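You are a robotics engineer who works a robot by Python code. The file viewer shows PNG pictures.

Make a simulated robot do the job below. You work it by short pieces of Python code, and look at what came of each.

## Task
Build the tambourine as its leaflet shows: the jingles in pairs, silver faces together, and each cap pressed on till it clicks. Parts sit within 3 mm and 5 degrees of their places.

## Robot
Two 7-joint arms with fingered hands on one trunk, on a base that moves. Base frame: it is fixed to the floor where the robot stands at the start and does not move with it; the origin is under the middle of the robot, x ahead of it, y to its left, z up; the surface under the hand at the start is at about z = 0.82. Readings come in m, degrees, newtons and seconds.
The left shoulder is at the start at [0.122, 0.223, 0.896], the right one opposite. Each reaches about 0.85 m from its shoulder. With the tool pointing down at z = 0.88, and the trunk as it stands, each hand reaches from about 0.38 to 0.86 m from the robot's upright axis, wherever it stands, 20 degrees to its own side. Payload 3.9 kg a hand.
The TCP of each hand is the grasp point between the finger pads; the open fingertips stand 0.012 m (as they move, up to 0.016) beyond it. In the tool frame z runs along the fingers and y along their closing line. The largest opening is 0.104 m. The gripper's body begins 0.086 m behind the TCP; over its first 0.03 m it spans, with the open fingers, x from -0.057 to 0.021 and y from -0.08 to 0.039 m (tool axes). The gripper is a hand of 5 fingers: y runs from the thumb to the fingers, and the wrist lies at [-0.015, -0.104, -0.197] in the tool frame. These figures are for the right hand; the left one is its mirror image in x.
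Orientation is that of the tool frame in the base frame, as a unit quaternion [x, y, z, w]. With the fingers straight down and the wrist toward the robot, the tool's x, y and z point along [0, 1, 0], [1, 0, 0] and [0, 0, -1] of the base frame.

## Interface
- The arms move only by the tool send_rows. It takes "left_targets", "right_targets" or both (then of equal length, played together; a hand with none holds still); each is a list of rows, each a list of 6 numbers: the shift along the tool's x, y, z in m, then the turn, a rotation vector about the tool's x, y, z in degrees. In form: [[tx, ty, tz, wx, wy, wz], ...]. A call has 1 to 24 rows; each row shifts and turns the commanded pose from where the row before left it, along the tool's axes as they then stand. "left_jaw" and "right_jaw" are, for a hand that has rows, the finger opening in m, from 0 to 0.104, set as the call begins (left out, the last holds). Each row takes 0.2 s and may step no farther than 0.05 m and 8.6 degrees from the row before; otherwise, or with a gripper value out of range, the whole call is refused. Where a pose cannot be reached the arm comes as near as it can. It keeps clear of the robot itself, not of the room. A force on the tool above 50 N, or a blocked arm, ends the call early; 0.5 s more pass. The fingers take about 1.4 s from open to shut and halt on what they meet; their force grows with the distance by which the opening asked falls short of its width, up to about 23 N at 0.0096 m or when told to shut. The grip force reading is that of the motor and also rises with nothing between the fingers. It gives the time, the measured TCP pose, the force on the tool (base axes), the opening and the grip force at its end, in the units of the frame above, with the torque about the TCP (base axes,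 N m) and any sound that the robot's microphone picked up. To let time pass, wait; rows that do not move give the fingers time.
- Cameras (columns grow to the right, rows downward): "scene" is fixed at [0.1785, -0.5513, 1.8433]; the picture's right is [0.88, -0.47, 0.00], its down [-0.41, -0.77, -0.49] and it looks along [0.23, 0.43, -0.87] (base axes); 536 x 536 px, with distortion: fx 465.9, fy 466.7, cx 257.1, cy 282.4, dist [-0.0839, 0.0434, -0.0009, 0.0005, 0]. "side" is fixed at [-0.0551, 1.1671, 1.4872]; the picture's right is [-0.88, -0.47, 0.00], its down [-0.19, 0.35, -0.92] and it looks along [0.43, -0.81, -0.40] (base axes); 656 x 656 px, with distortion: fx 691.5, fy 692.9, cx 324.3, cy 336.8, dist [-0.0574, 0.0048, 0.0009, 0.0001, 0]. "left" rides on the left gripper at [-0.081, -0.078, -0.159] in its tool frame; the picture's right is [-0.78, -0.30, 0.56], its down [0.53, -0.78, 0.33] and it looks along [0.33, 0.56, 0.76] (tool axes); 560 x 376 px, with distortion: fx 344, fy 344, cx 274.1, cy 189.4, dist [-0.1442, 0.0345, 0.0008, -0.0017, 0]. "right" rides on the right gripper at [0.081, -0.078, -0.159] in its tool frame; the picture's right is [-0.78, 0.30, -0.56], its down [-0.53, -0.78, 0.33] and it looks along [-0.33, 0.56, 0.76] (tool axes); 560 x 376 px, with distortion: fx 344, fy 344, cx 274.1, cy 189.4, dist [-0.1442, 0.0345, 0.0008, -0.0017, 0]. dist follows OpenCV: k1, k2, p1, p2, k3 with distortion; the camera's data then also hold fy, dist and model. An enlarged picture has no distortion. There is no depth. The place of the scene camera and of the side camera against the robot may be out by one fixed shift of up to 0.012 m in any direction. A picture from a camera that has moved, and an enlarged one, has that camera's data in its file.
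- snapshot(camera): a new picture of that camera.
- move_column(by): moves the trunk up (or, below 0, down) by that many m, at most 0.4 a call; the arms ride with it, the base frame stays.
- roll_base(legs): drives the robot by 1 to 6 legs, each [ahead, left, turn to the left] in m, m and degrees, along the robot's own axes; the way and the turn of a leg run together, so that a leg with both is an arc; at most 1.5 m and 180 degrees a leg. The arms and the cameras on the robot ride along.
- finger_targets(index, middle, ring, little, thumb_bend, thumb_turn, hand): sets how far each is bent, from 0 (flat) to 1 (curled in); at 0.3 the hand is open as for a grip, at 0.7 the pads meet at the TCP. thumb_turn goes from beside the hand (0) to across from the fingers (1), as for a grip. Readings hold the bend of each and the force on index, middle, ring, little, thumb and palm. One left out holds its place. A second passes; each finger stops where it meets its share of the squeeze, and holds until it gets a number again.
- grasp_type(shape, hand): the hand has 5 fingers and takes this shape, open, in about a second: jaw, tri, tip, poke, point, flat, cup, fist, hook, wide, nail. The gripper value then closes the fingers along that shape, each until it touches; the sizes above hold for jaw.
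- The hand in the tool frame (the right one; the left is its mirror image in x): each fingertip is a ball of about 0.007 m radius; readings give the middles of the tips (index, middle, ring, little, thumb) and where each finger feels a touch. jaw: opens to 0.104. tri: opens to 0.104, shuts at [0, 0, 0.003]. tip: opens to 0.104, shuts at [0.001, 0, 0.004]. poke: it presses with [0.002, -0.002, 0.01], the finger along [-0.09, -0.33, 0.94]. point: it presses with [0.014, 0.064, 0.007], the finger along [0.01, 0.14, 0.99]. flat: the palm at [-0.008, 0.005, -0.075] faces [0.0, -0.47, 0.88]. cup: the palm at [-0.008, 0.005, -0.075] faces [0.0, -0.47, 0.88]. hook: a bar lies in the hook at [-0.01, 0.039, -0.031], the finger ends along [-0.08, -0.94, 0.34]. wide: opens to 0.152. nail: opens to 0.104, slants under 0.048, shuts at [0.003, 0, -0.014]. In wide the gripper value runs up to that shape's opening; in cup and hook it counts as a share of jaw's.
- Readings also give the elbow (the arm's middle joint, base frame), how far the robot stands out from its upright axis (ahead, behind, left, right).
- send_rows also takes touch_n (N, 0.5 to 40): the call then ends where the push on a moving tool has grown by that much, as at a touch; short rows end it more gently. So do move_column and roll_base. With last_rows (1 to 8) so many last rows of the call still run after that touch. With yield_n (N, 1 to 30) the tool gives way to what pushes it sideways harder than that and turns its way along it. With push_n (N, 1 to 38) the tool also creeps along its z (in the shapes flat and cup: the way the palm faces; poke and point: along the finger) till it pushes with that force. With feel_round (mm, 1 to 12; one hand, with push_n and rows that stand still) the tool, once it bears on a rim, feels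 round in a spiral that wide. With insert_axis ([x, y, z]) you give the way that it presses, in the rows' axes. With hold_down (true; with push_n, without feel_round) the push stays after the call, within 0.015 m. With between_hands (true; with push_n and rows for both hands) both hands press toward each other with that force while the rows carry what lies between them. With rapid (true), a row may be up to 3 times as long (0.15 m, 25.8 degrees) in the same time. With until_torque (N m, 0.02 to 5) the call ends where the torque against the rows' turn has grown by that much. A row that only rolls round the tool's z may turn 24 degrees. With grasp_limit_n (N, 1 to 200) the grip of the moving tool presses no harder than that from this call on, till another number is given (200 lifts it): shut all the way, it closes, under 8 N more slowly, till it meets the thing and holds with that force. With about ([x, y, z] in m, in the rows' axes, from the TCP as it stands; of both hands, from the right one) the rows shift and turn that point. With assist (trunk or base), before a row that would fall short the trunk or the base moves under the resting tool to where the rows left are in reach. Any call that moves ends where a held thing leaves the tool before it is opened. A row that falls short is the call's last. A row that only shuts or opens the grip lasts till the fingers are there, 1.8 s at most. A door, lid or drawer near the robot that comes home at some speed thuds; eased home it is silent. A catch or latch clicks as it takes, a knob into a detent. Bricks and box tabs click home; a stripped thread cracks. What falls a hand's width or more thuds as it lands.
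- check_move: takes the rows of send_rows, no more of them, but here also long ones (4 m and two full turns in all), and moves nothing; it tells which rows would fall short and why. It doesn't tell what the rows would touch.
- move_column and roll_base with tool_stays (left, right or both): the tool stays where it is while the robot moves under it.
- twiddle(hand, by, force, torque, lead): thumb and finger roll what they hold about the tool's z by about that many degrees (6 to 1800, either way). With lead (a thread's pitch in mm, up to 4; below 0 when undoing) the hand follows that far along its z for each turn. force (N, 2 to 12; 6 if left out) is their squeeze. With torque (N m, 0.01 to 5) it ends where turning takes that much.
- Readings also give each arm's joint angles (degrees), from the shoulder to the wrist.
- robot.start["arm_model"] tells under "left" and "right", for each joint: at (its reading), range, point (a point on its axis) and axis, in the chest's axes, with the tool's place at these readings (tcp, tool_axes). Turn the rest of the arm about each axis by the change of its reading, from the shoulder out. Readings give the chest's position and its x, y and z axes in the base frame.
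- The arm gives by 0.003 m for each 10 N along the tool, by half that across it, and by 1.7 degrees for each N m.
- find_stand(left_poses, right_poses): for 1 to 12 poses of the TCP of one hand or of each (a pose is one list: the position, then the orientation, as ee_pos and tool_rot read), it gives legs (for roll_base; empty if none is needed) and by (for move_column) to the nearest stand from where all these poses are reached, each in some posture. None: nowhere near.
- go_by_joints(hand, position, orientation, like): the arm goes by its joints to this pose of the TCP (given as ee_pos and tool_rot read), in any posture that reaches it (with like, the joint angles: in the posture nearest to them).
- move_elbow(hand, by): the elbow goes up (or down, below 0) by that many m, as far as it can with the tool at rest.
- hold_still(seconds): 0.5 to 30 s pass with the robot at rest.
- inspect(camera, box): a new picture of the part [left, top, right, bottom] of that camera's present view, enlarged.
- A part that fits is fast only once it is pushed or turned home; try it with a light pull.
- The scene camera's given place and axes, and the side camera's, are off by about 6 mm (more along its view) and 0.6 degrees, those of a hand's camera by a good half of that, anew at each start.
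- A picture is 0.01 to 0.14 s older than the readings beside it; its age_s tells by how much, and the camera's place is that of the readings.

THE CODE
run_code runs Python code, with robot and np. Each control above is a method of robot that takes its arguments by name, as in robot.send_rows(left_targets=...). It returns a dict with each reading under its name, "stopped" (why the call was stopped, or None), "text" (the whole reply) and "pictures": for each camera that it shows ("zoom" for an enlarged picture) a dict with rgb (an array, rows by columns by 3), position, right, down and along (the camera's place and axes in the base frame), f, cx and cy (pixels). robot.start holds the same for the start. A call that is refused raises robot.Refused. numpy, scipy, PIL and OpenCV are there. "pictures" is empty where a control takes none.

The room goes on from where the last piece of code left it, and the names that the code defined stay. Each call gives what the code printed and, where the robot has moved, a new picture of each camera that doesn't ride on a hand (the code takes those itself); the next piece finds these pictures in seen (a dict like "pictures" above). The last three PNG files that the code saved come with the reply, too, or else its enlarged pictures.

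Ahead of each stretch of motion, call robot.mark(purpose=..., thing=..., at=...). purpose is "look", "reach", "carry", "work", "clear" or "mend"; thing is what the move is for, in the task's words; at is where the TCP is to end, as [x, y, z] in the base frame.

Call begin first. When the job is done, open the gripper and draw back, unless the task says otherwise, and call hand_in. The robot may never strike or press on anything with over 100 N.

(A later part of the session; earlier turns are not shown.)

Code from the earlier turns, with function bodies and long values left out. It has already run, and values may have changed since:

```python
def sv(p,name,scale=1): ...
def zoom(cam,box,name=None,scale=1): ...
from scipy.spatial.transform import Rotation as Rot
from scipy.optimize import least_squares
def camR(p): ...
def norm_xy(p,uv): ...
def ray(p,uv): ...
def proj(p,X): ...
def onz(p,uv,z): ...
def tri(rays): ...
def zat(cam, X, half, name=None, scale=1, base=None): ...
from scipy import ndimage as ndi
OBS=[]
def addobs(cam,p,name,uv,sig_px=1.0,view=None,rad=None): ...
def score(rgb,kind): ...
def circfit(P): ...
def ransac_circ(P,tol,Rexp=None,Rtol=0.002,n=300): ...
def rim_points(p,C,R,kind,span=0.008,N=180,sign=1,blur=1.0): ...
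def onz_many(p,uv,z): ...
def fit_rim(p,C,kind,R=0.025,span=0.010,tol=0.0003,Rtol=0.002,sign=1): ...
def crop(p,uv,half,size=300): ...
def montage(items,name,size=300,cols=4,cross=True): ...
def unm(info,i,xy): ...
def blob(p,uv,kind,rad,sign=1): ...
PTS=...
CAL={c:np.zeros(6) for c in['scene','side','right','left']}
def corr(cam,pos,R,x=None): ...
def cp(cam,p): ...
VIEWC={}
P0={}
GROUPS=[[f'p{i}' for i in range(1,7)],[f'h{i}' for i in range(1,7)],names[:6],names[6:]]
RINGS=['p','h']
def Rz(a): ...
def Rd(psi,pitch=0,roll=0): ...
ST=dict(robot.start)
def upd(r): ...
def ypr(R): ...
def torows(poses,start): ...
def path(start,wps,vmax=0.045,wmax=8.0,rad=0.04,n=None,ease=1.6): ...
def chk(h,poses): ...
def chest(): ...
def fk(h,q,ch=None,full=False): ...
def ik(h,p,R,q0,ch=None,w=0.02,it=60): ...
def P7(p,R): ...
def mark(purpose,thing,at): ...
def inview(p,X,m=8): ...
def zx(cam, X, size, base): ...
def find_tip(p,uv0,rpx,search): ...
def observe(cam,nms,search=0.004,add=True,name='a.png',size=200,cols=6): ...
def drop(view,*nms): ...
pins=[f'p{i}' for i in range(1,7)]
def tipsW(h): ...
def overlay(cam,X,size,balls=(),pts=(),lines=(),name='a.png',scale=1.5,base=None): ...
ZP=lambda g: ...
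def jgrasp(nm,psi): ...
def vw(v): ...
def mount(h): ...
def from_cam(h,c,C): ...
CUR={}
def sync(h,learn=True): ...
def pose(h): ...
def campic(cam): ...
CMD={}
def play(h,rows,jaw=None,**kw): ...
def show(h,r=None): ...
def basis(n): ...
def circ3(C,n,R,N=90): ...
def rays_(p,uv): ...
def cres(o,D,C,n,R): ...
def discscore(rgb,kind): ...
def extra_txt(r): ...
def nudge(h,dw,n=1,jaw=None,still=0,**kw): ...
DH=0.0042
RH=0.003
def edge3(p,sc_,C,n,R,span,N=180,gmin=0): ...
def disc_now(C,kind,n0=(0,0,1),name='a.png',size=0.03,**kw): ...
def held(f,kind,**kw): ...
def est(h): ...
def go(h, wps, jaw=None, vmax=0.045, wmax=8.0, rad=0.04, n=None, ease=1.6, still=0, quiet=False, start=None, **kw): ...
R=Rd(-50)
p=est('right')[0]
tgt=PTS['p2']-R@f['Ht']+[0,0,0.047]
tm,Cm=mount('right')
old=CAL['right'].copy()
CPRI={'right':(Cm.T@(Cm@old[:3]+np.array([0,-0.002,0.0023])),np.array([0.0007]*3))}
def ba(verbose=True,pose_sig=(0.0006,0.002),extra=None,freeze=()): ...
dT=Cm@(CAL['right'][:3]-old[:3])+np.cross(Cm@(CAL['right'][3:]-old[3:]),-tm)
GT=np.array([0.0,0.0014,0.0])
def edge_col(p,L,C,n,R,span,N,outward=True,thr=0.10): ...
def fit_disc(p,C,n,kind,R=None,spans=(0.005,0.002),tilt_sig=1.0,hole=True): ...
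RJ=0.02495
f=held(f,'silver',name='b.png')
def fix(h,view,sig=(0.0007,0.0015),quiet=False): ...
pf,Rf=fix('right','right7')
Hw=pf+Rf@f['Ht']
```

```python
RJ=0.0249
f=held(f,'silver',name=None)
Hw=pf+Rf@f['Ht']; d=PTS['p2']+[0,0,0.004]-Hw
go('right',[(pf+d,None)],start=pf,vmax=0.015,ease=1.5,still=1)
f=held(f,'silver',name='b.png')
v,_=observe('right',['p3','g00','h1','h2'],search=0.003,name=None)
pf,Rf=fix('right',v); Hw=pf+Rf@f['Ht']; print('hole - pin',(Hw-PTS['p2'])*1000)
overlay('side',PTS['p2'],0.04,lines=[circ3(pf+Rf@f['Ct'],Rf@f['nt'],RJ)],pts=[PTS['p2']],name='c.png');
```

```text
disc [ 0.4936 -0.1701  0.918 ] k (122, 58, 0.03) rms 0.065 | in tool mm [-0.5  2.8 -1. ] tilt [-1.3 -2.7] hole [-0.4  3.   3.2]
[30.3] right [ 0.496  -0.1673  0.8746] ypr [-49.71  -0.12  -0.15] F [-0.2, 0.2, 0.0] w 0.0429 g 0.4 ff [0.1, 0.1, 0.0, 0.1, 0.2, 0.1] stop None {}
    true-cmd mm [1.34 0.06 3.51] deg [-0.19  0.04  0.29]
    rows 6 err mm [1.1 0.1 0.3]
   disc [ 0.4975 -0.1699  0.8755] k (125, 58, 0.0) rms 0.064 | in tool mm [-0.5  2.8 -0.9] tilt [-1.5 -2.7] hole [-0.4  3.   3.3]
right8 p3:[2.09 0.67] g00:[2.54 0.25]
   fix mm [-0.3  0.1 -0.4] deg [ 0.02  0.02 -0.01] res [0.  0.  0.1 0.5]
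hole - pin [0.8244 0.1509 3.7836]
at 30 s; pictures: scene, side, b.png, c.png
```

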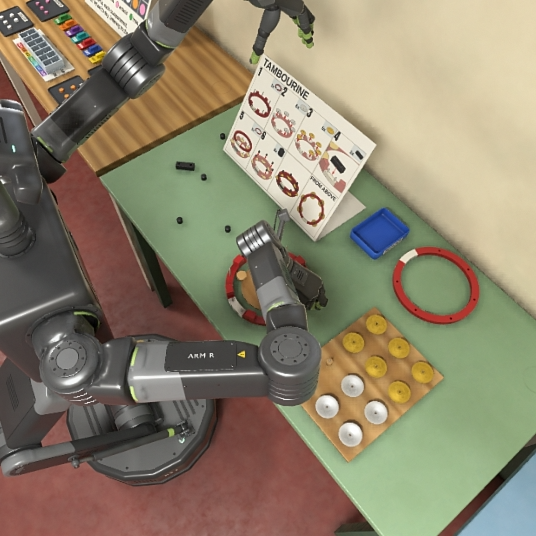

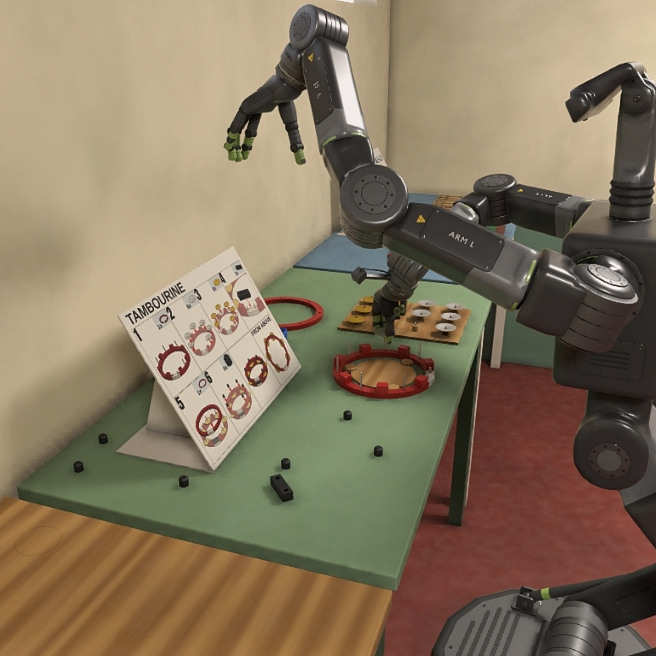

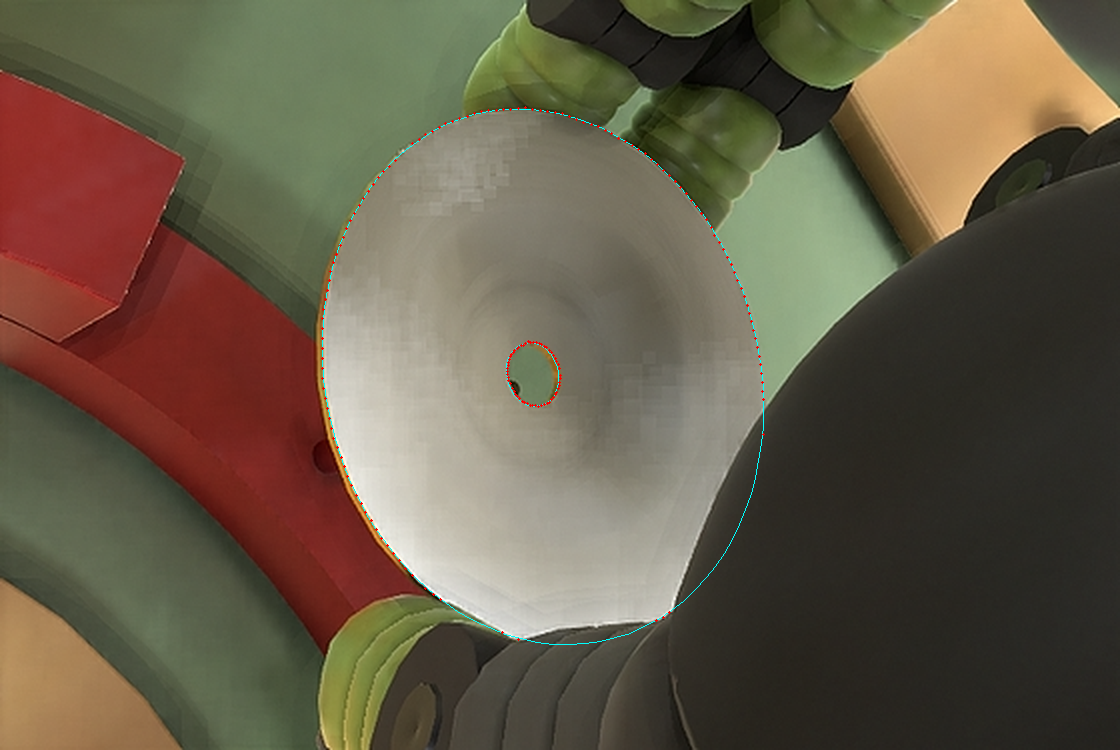

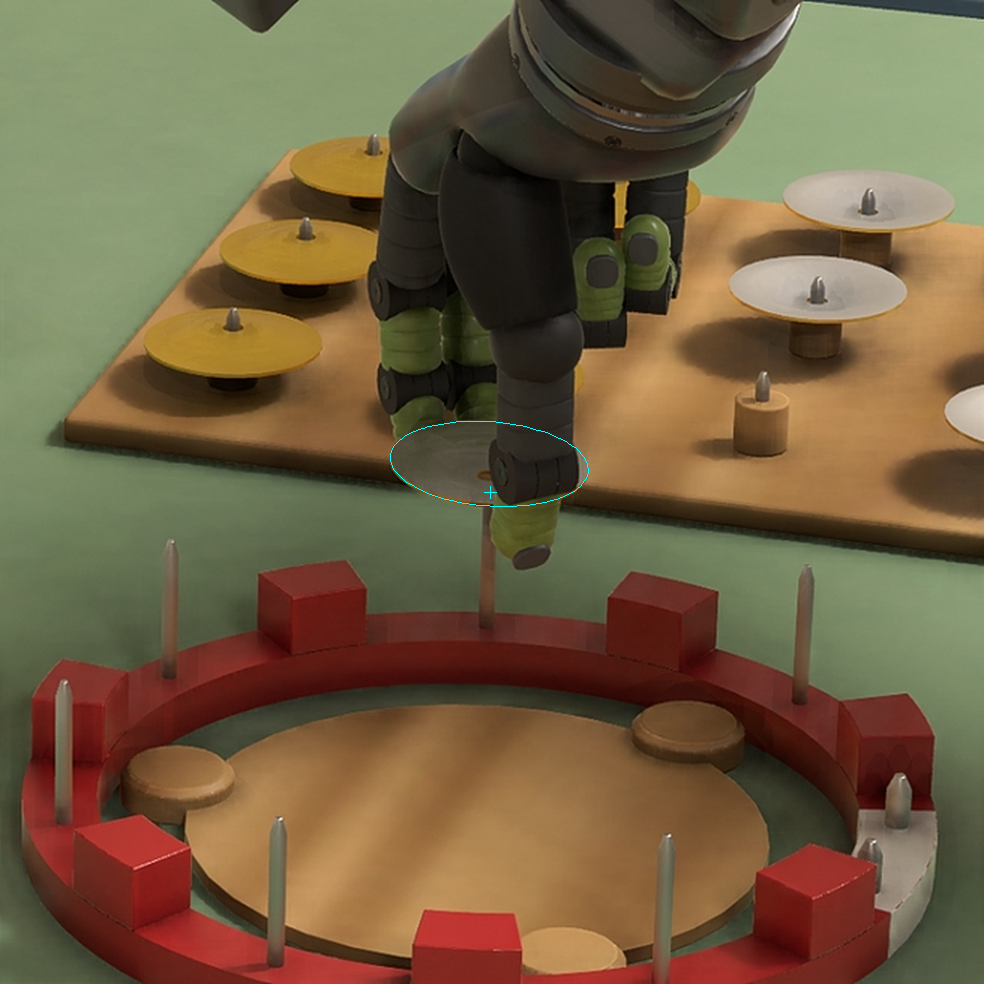

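```python
e=Hw-PTS['p2']
r=nudge('right',[-e[0]*0.8,-e[1]*0.8,-0.009],n=3); show('right',r)
f2=held(f,'silver',name='b.png')
if np.linalg.norm(f2['Ct']-f['Ct'])<0.002 and np.abs(f2['nt']-f['nt']).max()<0.07:
    zr=(pf+Rf@f['Ct'])[2]-0.009
    r=nudge('right',[0,0,0.846-zr],n=3); show('right',r)
    f3=held(f2,'silver',name='a.png',hole=False)
    overlay('side',PTS['p2']-[0,0,0.02],0.04,name='c.png');
```

```text
[31.2] right [ 0.4939 -0.1685  0.8649] ypr [-49.77   0.07  -0.13] F [-0.4, -0.7, -0.1] w 0.0429 g 0.2 ff [0.2, 0.1, 0.0, 0.0, 0.2, 0.1] stop None {}
    true-cmd mm [-0.1  -0.98  2.83] deg [-0.03  0.14  0.23]
   disc [ 0.4953 -0.1707  0.8662] k (127, 52, -0.02) rms 0.056 | in tool mm [-0.4  2.6 -1.3] tilt [-1.5 -2.5] hole [-0.3  2.8  2.9]
[32.2] right [ 0.4934 -0.1685  0.8461] ypr [-49.85  -0.01  -0.1 ] F [0.0, -0.1, 0.0] w 0.0428 g 0.8 ff [0.1, 0.0, 0.0, 0.0, 0.2, 0.0] stop None {}
    true-cmd mm [-0.65 -0.96  4.37] deg [-0.07  0.07  0.15]
   disc [ 0.4947 -0.171   0.8473] k (124, 0, None) rms 0.056 | in tool mm [-0.6  2.8 -1.3] tilt [-1.2 -2.9] hole [-0.5  3.   2.9]
at 32 s; pictures: scene, side, b.png, a.png, c.png
```

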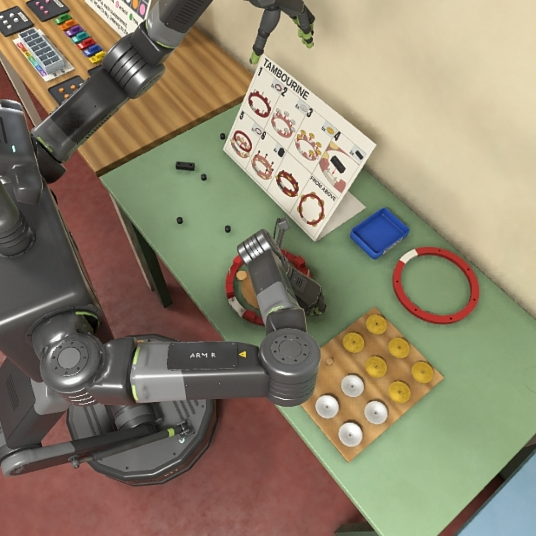

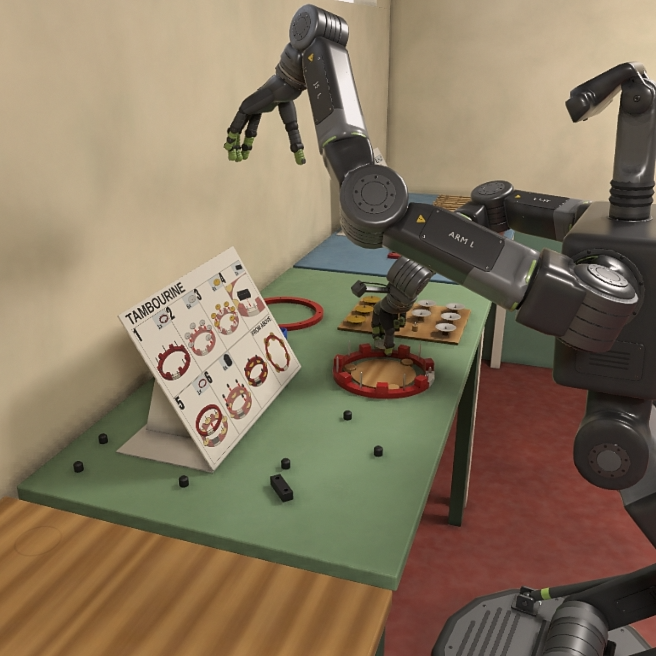

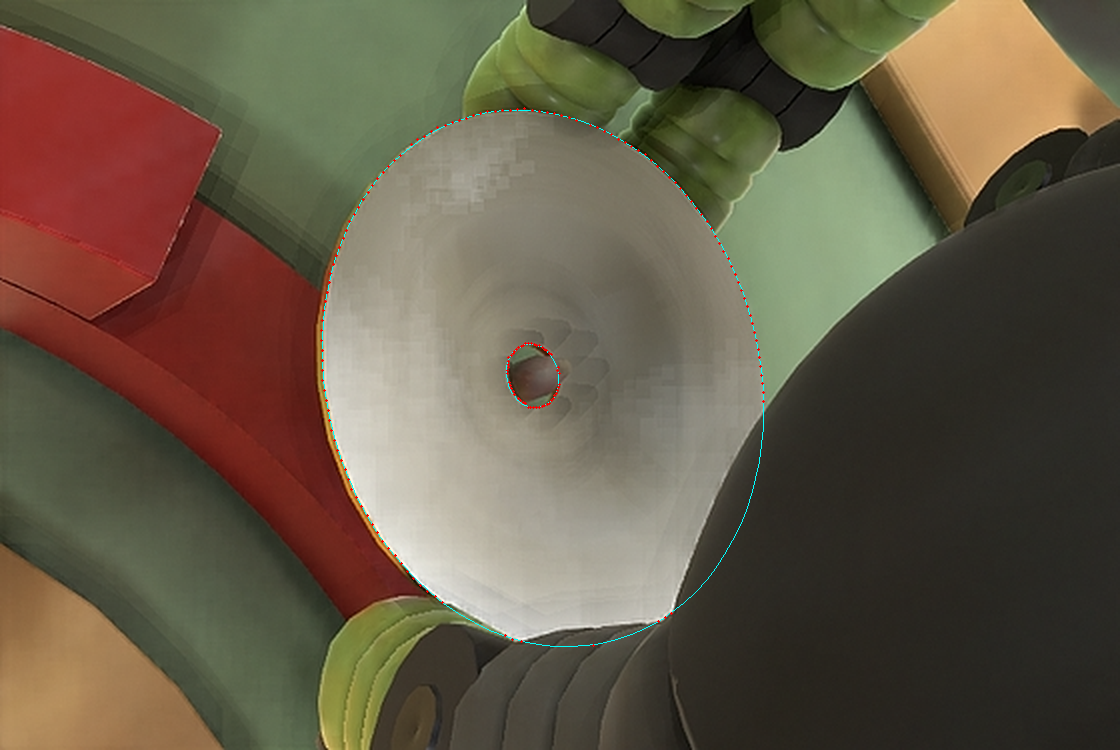

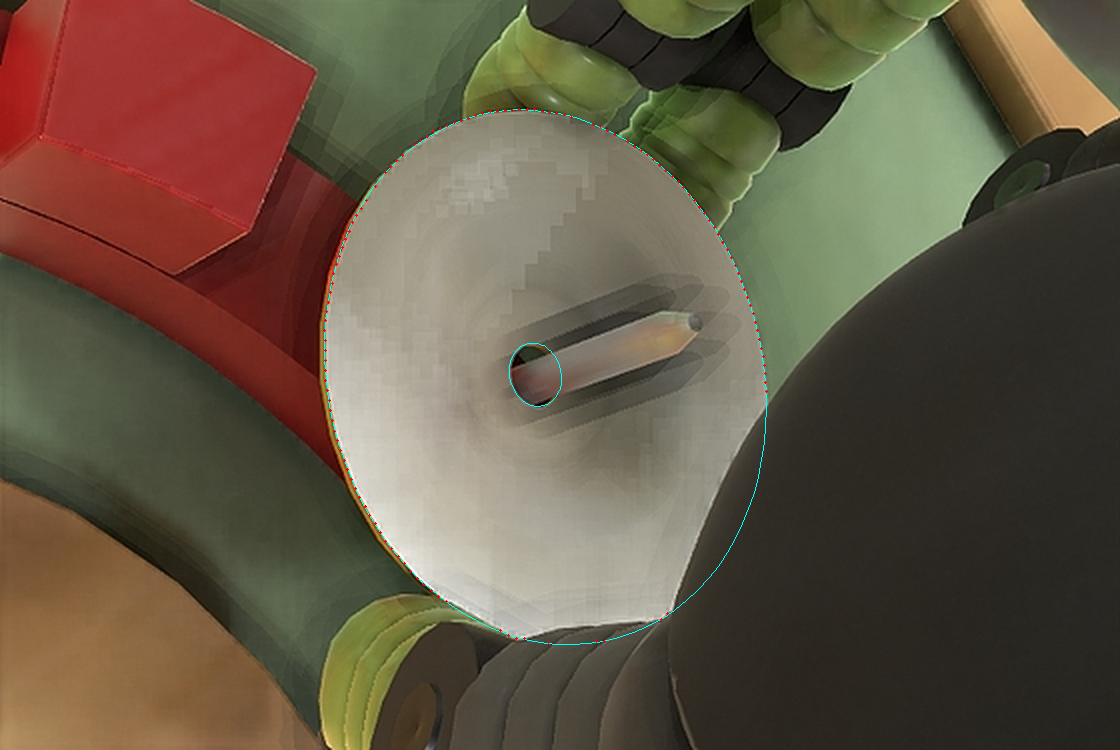

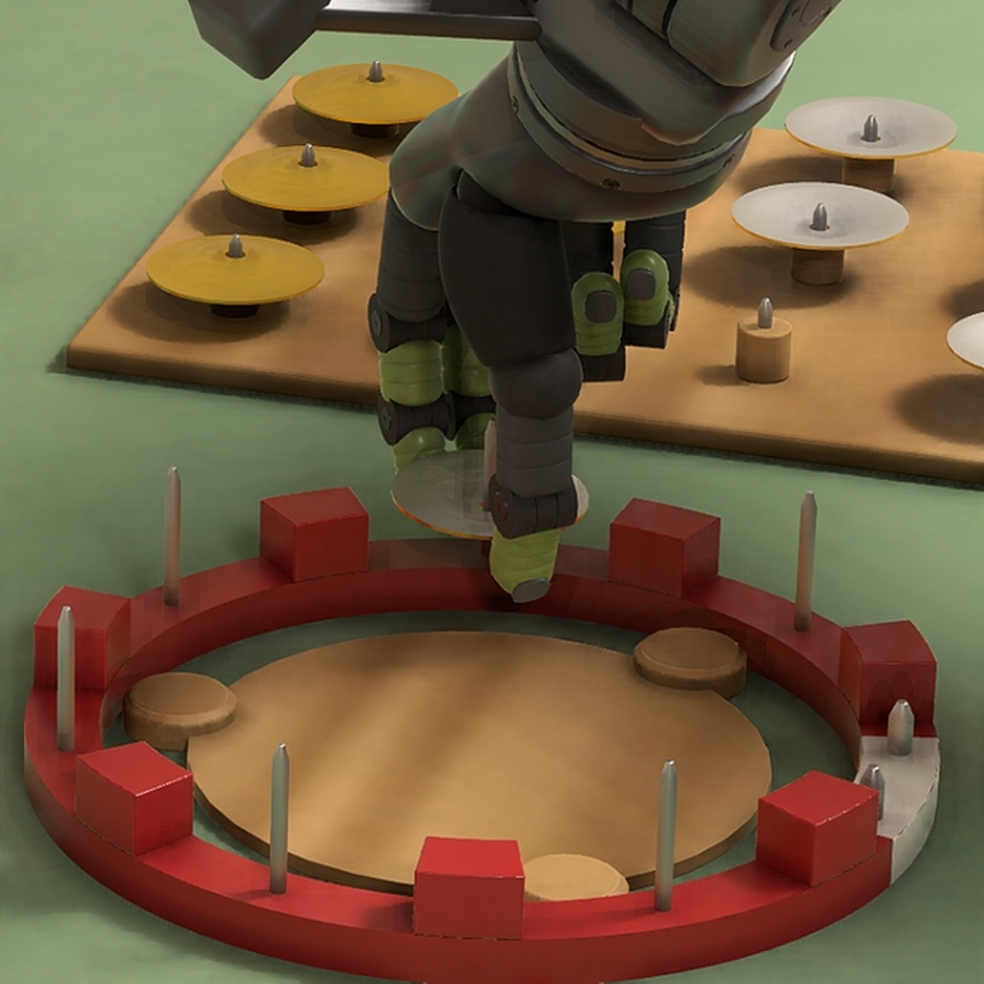

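```python
OPEN=0.058
def release():
    r=play('right',[[0.]*6],jaw=OPEN); return r
def approach(nm,psi,hover=0.014,top=0.905):
    kind='silver' if nm[0]=='s' else 'gold'; R=Rd(psi); g=PTS[nm]-R@GT; p=est('right')[0]; R1=CMD['right'][1]
    mark('reach',kind+' jingle',g)
    go('right',[(np.r_[p[:2],top],R1),(np.r_[g[:2],top-0.01],R),(g+[0,0,hover],R)],vmax=0.042,wmax=8,rad=[0.025,0.03],ease=2.0)
    f=disc_now(PTS[nm],kind,name=None,hole=False,tilt_sig=0.003); return f
def settle(f,kind,name='a.png'):
    R=pose('right')[1]; d=R@(f['Ct']-GT)
    r=nudge('right',d,n=2); show('right',r)
    return disc_now(pose('right')[0]+R@GT,kind,name=name,hole=False,tilt_sig=0.003)
mark('clear','silver jingle',est('right')[0]+[0,0,0.06])
release(); fs=disc_now([*PTS['p2'][:2],0.837],'silver',name='b.png',hole=False)
if fs['C'][2]<0.8395:
    f=approach('s01',-16); f=settle(f,'silver')
```

```text
disc [ 0.4946 -0.1713  0.8362] k (179, 0, None) rms 0.047 | in tool mm [-1.   3.   9.8] tilt [-0.3  0.1] hole [-1.  3. 14.]
[36.4] right [ 0.4938 -0.3952  0.8566] ypr [-15.86   0.09  -0.05] F [0.8, 0.2, 1.0] w 0.0575 g 0.1 ff [0.1, 0.1, 0.0, 0.0, 0.0, 0.0] stop None {}
    true-cmd mm [ 1.71 -0.19  2.06] deg [-0.02  0.1   0.14]
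    rows 10 err mm [ 1.3  1.2 -2.4]
   disc [ 0.4936 -0.3953  0.8456] k (180, 0, None) rms 0.045 | in tool mm [-0.1 -0.1 11. ] tilt [-0.1  0.1] hole [-0.1 -0.1 15.2]
[37.0] right [ 0.4914 -0.396   0.8471] ypr [-15.93   0.05  -0.17] F [0.1, 0.1, 0.1] w 0.0575 g 0.0 ff [0.1, 0.1, 0.0, 0.0, 0.0, 0.0] stop None {}
    true-cmd mm [ 0.82 -1.31  3.57] deg [-0.15  0.1   0.07]
   disc [ 0.4925 -0.3973  0.8457] k (155, 0, None) rms 0.045 | in tool mm [-0.9  1.4  1.3] tilt [-0.2 -0.1] hole [-0.9  1.4  5.5]
at 37 s; pictures: scene, side, b.png, a.png
```

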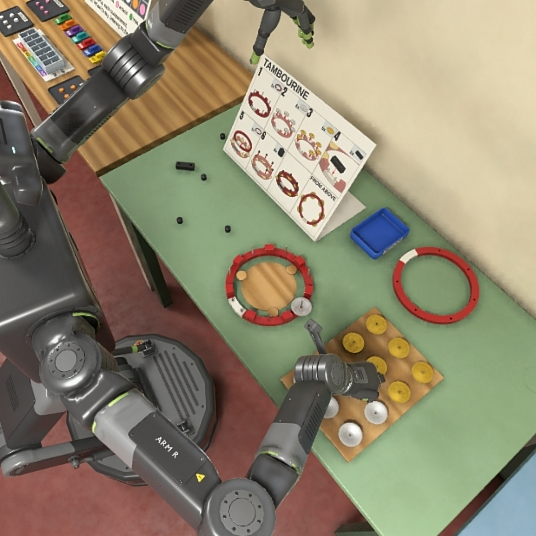

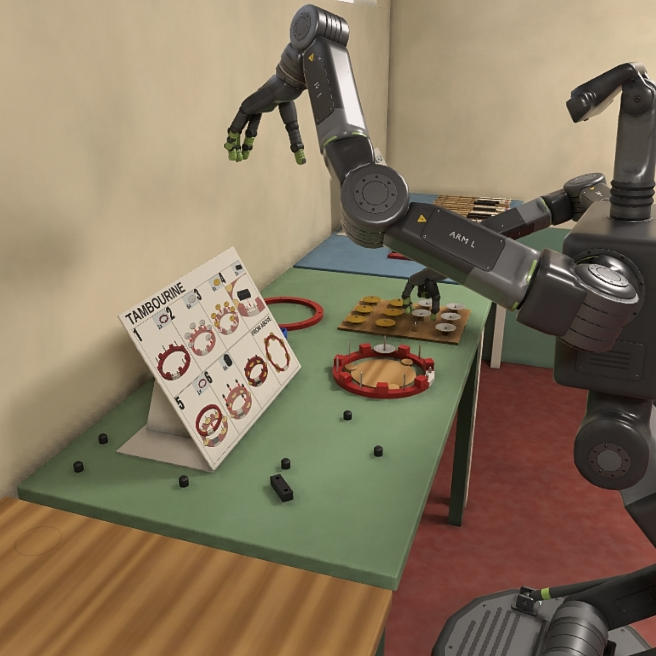

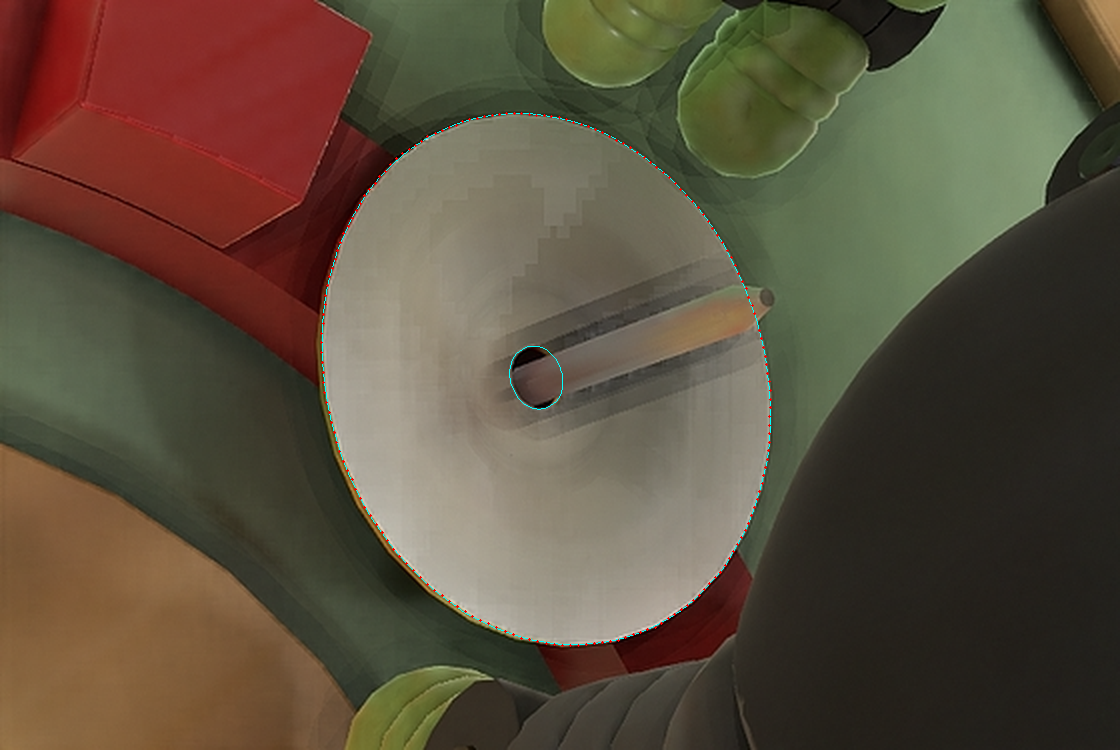

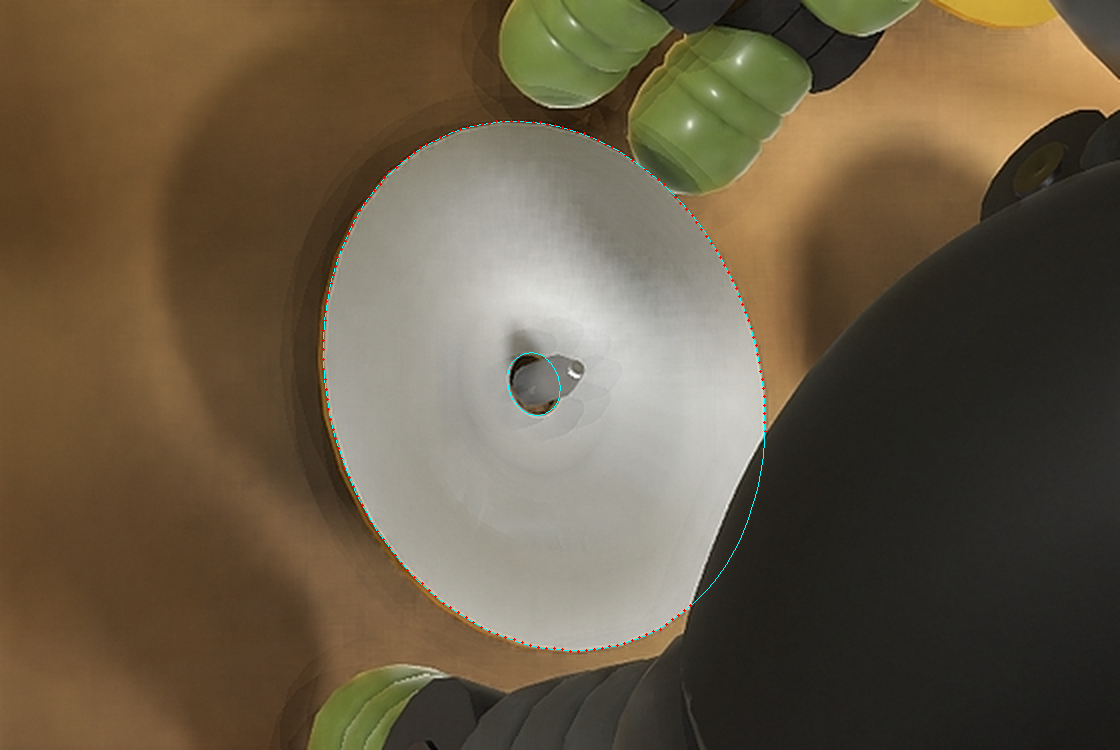

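```python
GT=np.array([-0.0004,0.0022,0.0002])
OFF={'right':np.array([0.0001,-0.0009,0.0032])}
def learn(h,a=0.2): OFF[h]=(1-a)*OFF[h]+a*(est(h)[0]-CMD[h][0])
def model(h): return CMD[h][0]+OFF[h]
def best(h): return 0.4*model(h)+0.6*est(h)[0]
def grip(f,kind,w=0.0445,name='a.png'):
    r=play('right',[[0.]*6],jaw=w,grasp_limit_n=2); show('right',r)
    return disc_now(pose('right')[0]+pose('right')[1]@f['Ct'],kind,name=name,hole=False)
R=pose('right')[1]; r=nudge('right',R@(f['Ct']-GT)); f=held(f,'silver',name=None,hole=False,tilt_sig=0.003)
if np.abs(f['Ct']-GT).max()<0.001:
    f=grip(f,'silver',name=None)
    if np.abs(f['nt'][:2]).max()<0.12:
        mark('carry','silver jingle',PTS['p3']-[0,0,0.022])
        r=nudge('right',[0,0,0.005],n=2); show('right',r); f=held(f,'silver')
```

```text
disc [ 0.4919 -0.3979  0.8447] k (158, 0, None) rms 0.045 | in tool mm [-0.2  2.3 -0.1] tilt [-0.2 -0. ] hole [-0.2  2.3  4.1]
[38.5] right [ 0.4896 -0.3969  0.8444] ypr [-15.95   0.01  -0.1 ] F [0.2, 0.6, 0.1] w 0.0438 g 0.1 ff [0.2, 0.2, 0.0, 0.0, 0.3, 0.0] stop None {}
    true-cmd mm [-0.05 -1.89  2.06] deg [-0.1   0.04  0.05]
   disc [ 0.4918 -0.3974  0.8451] k (139, 0, None) rms 0.05 | in tool mm [ 0.2  2.3 -0.7] tilt [ 1.9 -1. ] hole [0.  2.3 3.5]
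[39.2] right [ 0.4902 -0.3956  0.8502] ypr [-15.9    0.14  -0.14] F [-0.1, 0.5, 0.2] w 0.0438 g 0.0 ff [0.2, 0.1, 0.0, 0.0, 0.2, 0.1] stop None {}
    true-cmd mm [ 0.57 -0.55  2.84] deg [-0.1   0.17  0.1 ]
   disc [ 0.4925 -0.3961  0.851 ] k (138, 59, -0.08) rms 0.05 | in tool mm [ 0.1  2.4 -0.8] tilt [ 3.6 -1.3] hole [-0.1  2.5  3.4]
at 39 s; pictures: scene, side, a.png
```

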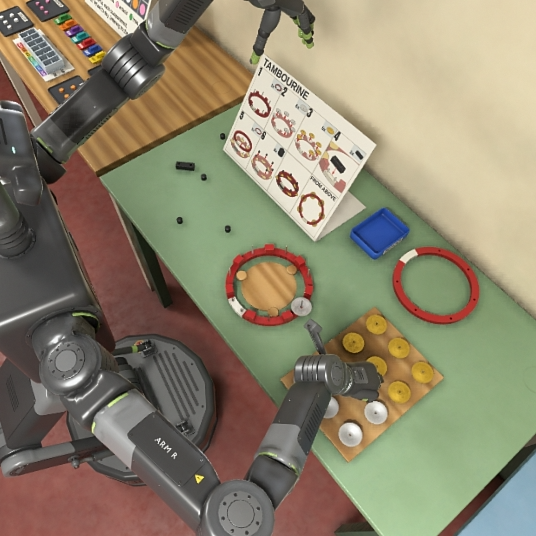

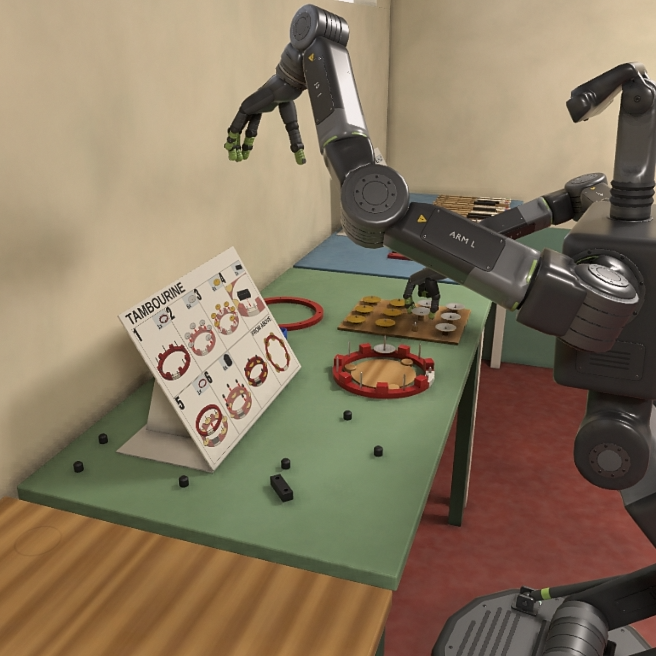

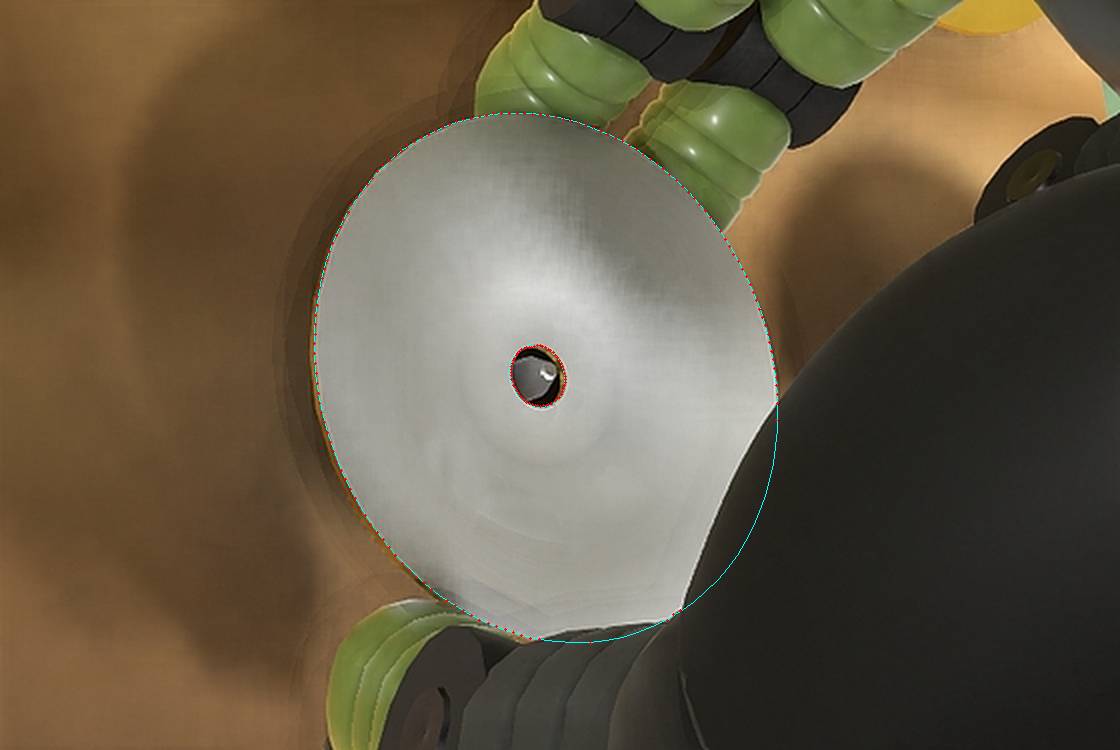

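```python
def carry(f,kind,pin,psi,top=0.90,gap=0.007):
    R=Rd(psi); p=model('right'); R1=CMD['right'][1]; tgt=PTS[pin]-R@f['Ht']+[0,0,gap]
    mark('carry',kind+' jingle',tgt-[0,0,0.03]); top=max(top,tgt[2]+0.018)
    go('right',[(np.r_[p[:2],top],R1),(np.r_[tgt[:2],top+0.003],R),(tgt,R)],start=p,vmax=0.032,wmax=6,rad=[0.025,0.03],ease=2.5,still=1)
    learn('right'); f=held(f,kind,name='b.png')
    v,o=observe('right',[q for q in pins if q!=pin],search=0.0025,name='c.png',add=True)
    pf,Rf=fix('right',v); e=pf+Rf@f['Ht']-PTS[pin]; em=best('right')+Rf@f['Ht']-PTS[pin]; print('hole - pin',(e*1000).round(1),'by model',(em*1000).round(1))
    return f,e
def thread(f,e,kind,zrel=0.846):
    dz=e[2]+0.0055
    r=nudge('right',[-e[0]*0.9,-e[1]*0.9,-(e[2]-0.004)],n=1) if False else None
    R=CMD['right'][1]; a=np.array([-e[0],-e[1],-max(e[2]-0.0045,0)]); b=np.array([0,0,-dz-a[2]])
    r=play('right',[[*map(float,R.T@a),0,0,0]]+[[*map(float,R.T@b/3),0,0,0]]*3); show('right',r)
    f2=held(f,kind,name='b.png',hole=False)
    if np.linalg.norm(f2['Ct']-f['Ct'])>0.0025 or np.abs(f2['nt']-f['nt']).max()>0.1: print('NOT THREADED?'); return False
    zr=PTS['p1'][2]-0.0055+(DH if kind=='silver' else -DH)
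    r=nudge('right',[0,0,zrel-zr],n=2); show('right',r); return True
f,e=carry(f,'silver','p3',-16)
```

```text
[43.2] right [ 0.5504 -0.1048  0.8762] ypr [-15.89   0.01  -0.16] F [1.0, 0.5, 0.5] w 0.0438 g 0.2 ff [0.1, 0.1, 0.1, 0.0, 0.2, 0.1] stop None {}
    true-cmd mm [ 0.09 -0.49  1.56] deg [-0.15  0.06  0.11]
    rows 15 err mm [-0.5  0.3 -1.5]
   disc [ 0.5529 -0.1057  0.8766] k (131, 60, -0.02) rms 0.055 | in tool mm [-0.1  2.7 -0.4] tilt [ 3.9 -1.6] hole [-0.4  2.8  3.8]
right9 p2:[0.55 0.83] p4:[ 0.11 -0.11]
   fix mm [0.1 0.3 0.8] deg [-0.    0.01 -0.02] res [0.2 0.2 0.1 0.3]
hole - pin [-0.2  0.2  5.9] by model [-0.1 -0.2  5.6]
at 43 s; pictures: scene, side, b.png, c.png
```

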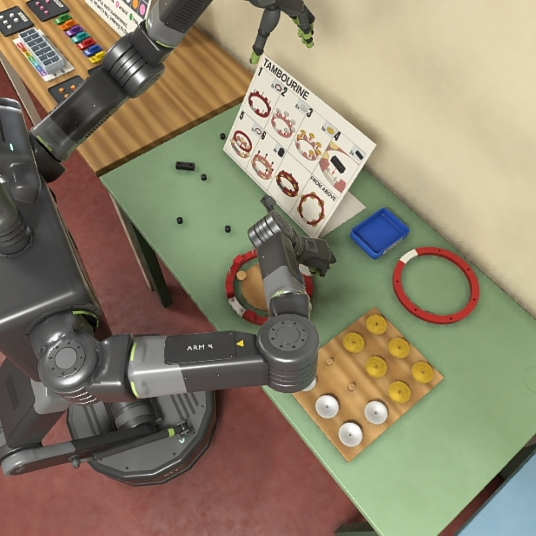

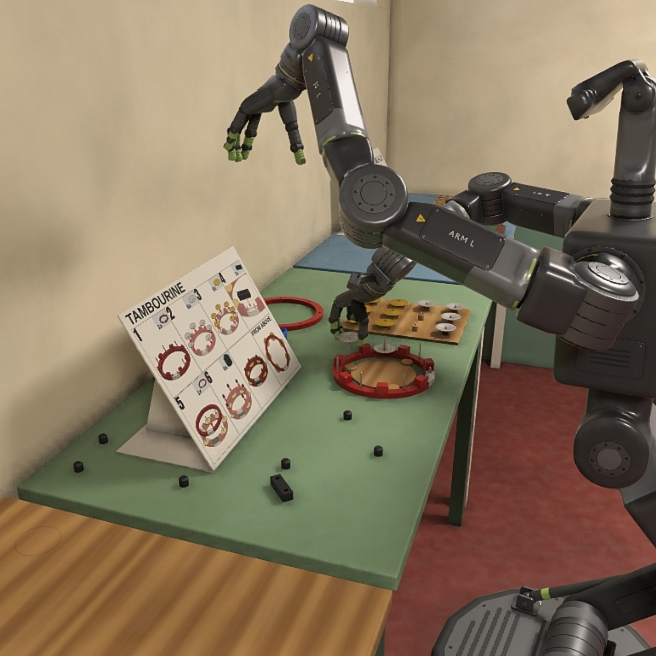

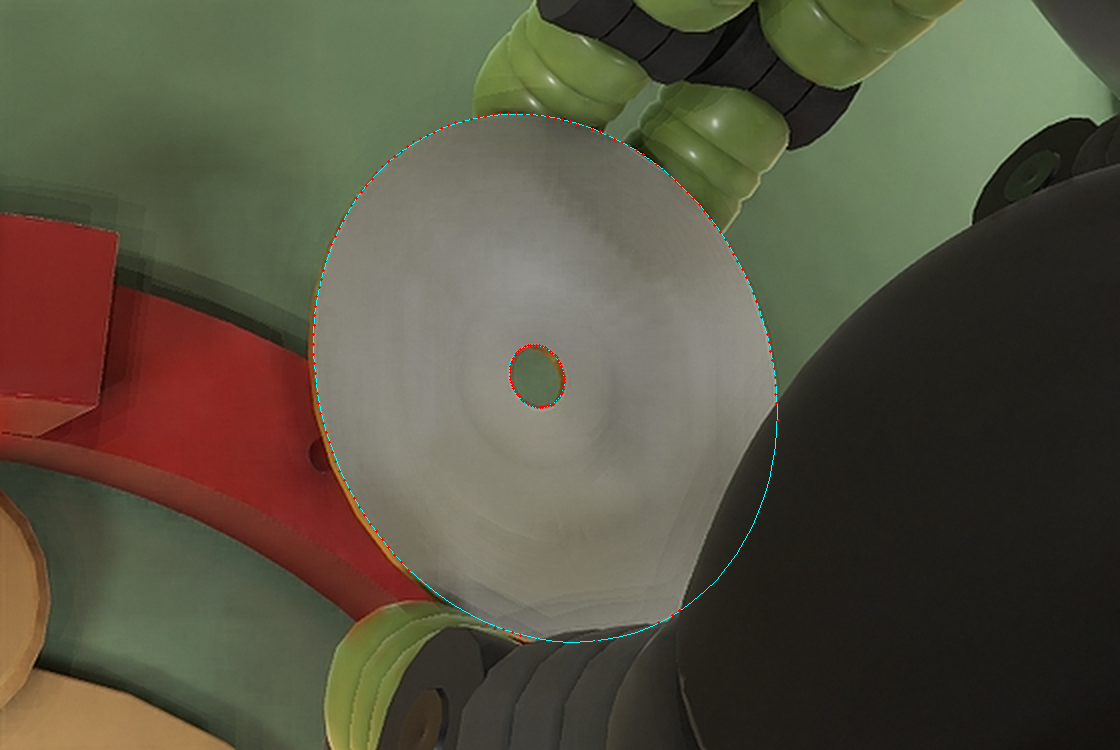

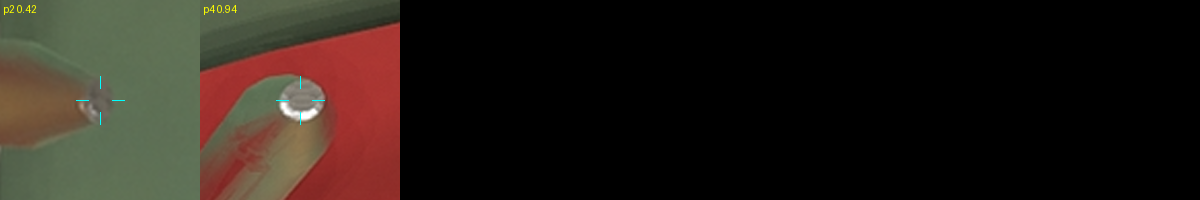

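```python
def approach(nm,psi,hover=0.013,top=0.905):
    kind='silver' if nm[0]=='s' else 'gold'; R=Rd(psi); g=PTS[nm]-R@GT; p=model('right'); R1=CMD['right'][1]
    mark('reach',kind+' jingle',g)
    go('right',[(np.r_[p[:2],top],R1),(np.r_[g[:2],top-0.012],R),(g+[0,0,hover],R)],start=p,vmax=0.042,wmax=8,rad=[0.025,0.03],ease=2.2,still=1)
    learn('right'); return disc_now(PTS[nm],kind,name=None,hole=False,tilt_sig=0.003)
def settle(f,kind,name=None):
    for i in range(2):
        R=pose('right')[1]; r=nudge('right',R@(f['Ct']-GT),n=2 if i==0 else 1); learn('right')
        f=disc_now(pose('right')[0]+R@GT,kind,name=name,hole=False,tilt_sig=0.003); e=f['Ct']-GT
        if abs(e[0])<0.0013 and abs(e[1])<0.0009 and -0.0014<e[2]<0.0008: return f,True
    return f,False
def let_go(pin,kind,zseat):
    mark('clear',kind+' jingle',model('right')+[0,0,0.06]); release()
    fs=disc_now([*PTS[pin][:2],zseat],kind,name='b.png',hole=False); return abs(fs['C'][2]-zseat)<0.0025 and np.abs(fs['n'][:2]).max()<0.07
def fetch(nm,psi,w=0.044):
    kind='silver' if nm[0]=='s' else 'gold'
    f=approach(nm,psi); f,ok=settle(f,kind)
    if not ok: print('NOT CENTRED'); return f,False
    f=grip(f,kind,w); ok=np.abs(f['nt'][:2]).max()<0.1 and f['Ct'][2]<0.0005 and ST['right_gripper_width']>0.041
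    return f,ok
if thread(f,e,'silver') and let_go('p3','silver',0.8365):
    f,ok=fetch('s02',-30); print(ok)
```

```text
[44.2] right [ 0.55   -0.1057  0.8663] ypr [-15.9    0.17  -0.14] F [-0.5, 0.2, -0.2] w 0.0438 g 0.1 ff [0.2, 0.1, 0.0, 0.0, 0.3, 0.0] stop None {}
    true-cmd mm [-0.44 -1.09  3.04] deg [-0.09  0.2   0.1 ]
   disc [ 0.5526 -0.1064  0.8667] k (133, 0, None) rms 0.051 | in tool mm [-0.   2.6 -0.5] tilt [ 3.9 -1.5] hole [-0.3  2.8  3.7]
[45.0] right [ 0.5501 -0.1057  0.8448] ypr [-15.91   0.06  -0.24] F [-0.6, 0.3, 0.4] w 0.0436 g 0.0 ff [0.1, 0.2, 0.0, 0.1, 0.2, 0.1] stop None {}
    true-cmd mm [-0.34 -1.14  1.66] deg [-0.22  0.13  0.09]
   disc [ 0.5533 -0.1069  0.8352] k (175, 0, None) rms 0.051 | in tool mm [-0.2  3.5  9.8] tilt [-0.3  0.1] hole [-0.2  3.5 14. ]
[49.7] right [ 0.5036 -0.4697  0.8582] ypr [-29.78   0.01   0.18] F [-0.2, 0.3, 0.4] w 0.0564 g 0.1 ff [0.0, 0.0, 0.1, 0.0, 0.0, 0.0] stop None {}
    true-cmd mm [ 0.38 -1.27  2.76] deg [ 0.16 -0.08  0.22]
    rows 14 err mm [-0.4 -0.3  0.3]
   disc [ 0.5066 -0.4705  0.8461] k (180, 0, None) rms 0.046 | in tool mm [ 0.7  3.1 12.2] tilt [0.2 0.1] hole [ 0.7  3.  16.4]
   disc [ 0.5049 -0.4714  0.8462] k (150, 0, None) rms 0.049 | in tool mm [-0.7  1.1  0.5] tilt [ 0.1 -0. ] hole [-0.7  1.1  4.7]
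   disc [ 0.5043 -0.4706  0.8458] k (153, 0, None) rms 0.048 | in tool mm [-0.6  1.5  0. ] tilt [ 0.1 -0.1] hole [-0.6  1.5  4.2]
[52.1] right [ 0.5033 -0.4694  0.846 ] ypr [-29.78   0.04   0.2 ] F [-0.3, 0.6, -0.3] w 0.0421 g 0.9 ff [0.3, 0.2, 0.1, 0.1, 1.0, 0.1] stop None {'right_touch': [None, None, None, None, [-0.0005, -0.0233, 0.0004]]}
    true-cmd mm [-0.15 -1.9   2.76] deg [ 0.19 -0.07  0.22]
   disc [ 0.5052 -0.4717  0.8472] k (121, 0, None) rms 0.049 | in tool mm [-1.   2.8 -1.3] tilt [-3.2 -3.8] hole [-0.8  3.1  2.9]
True
at 52 s; pictures: scene, side, b.png, a.png
```

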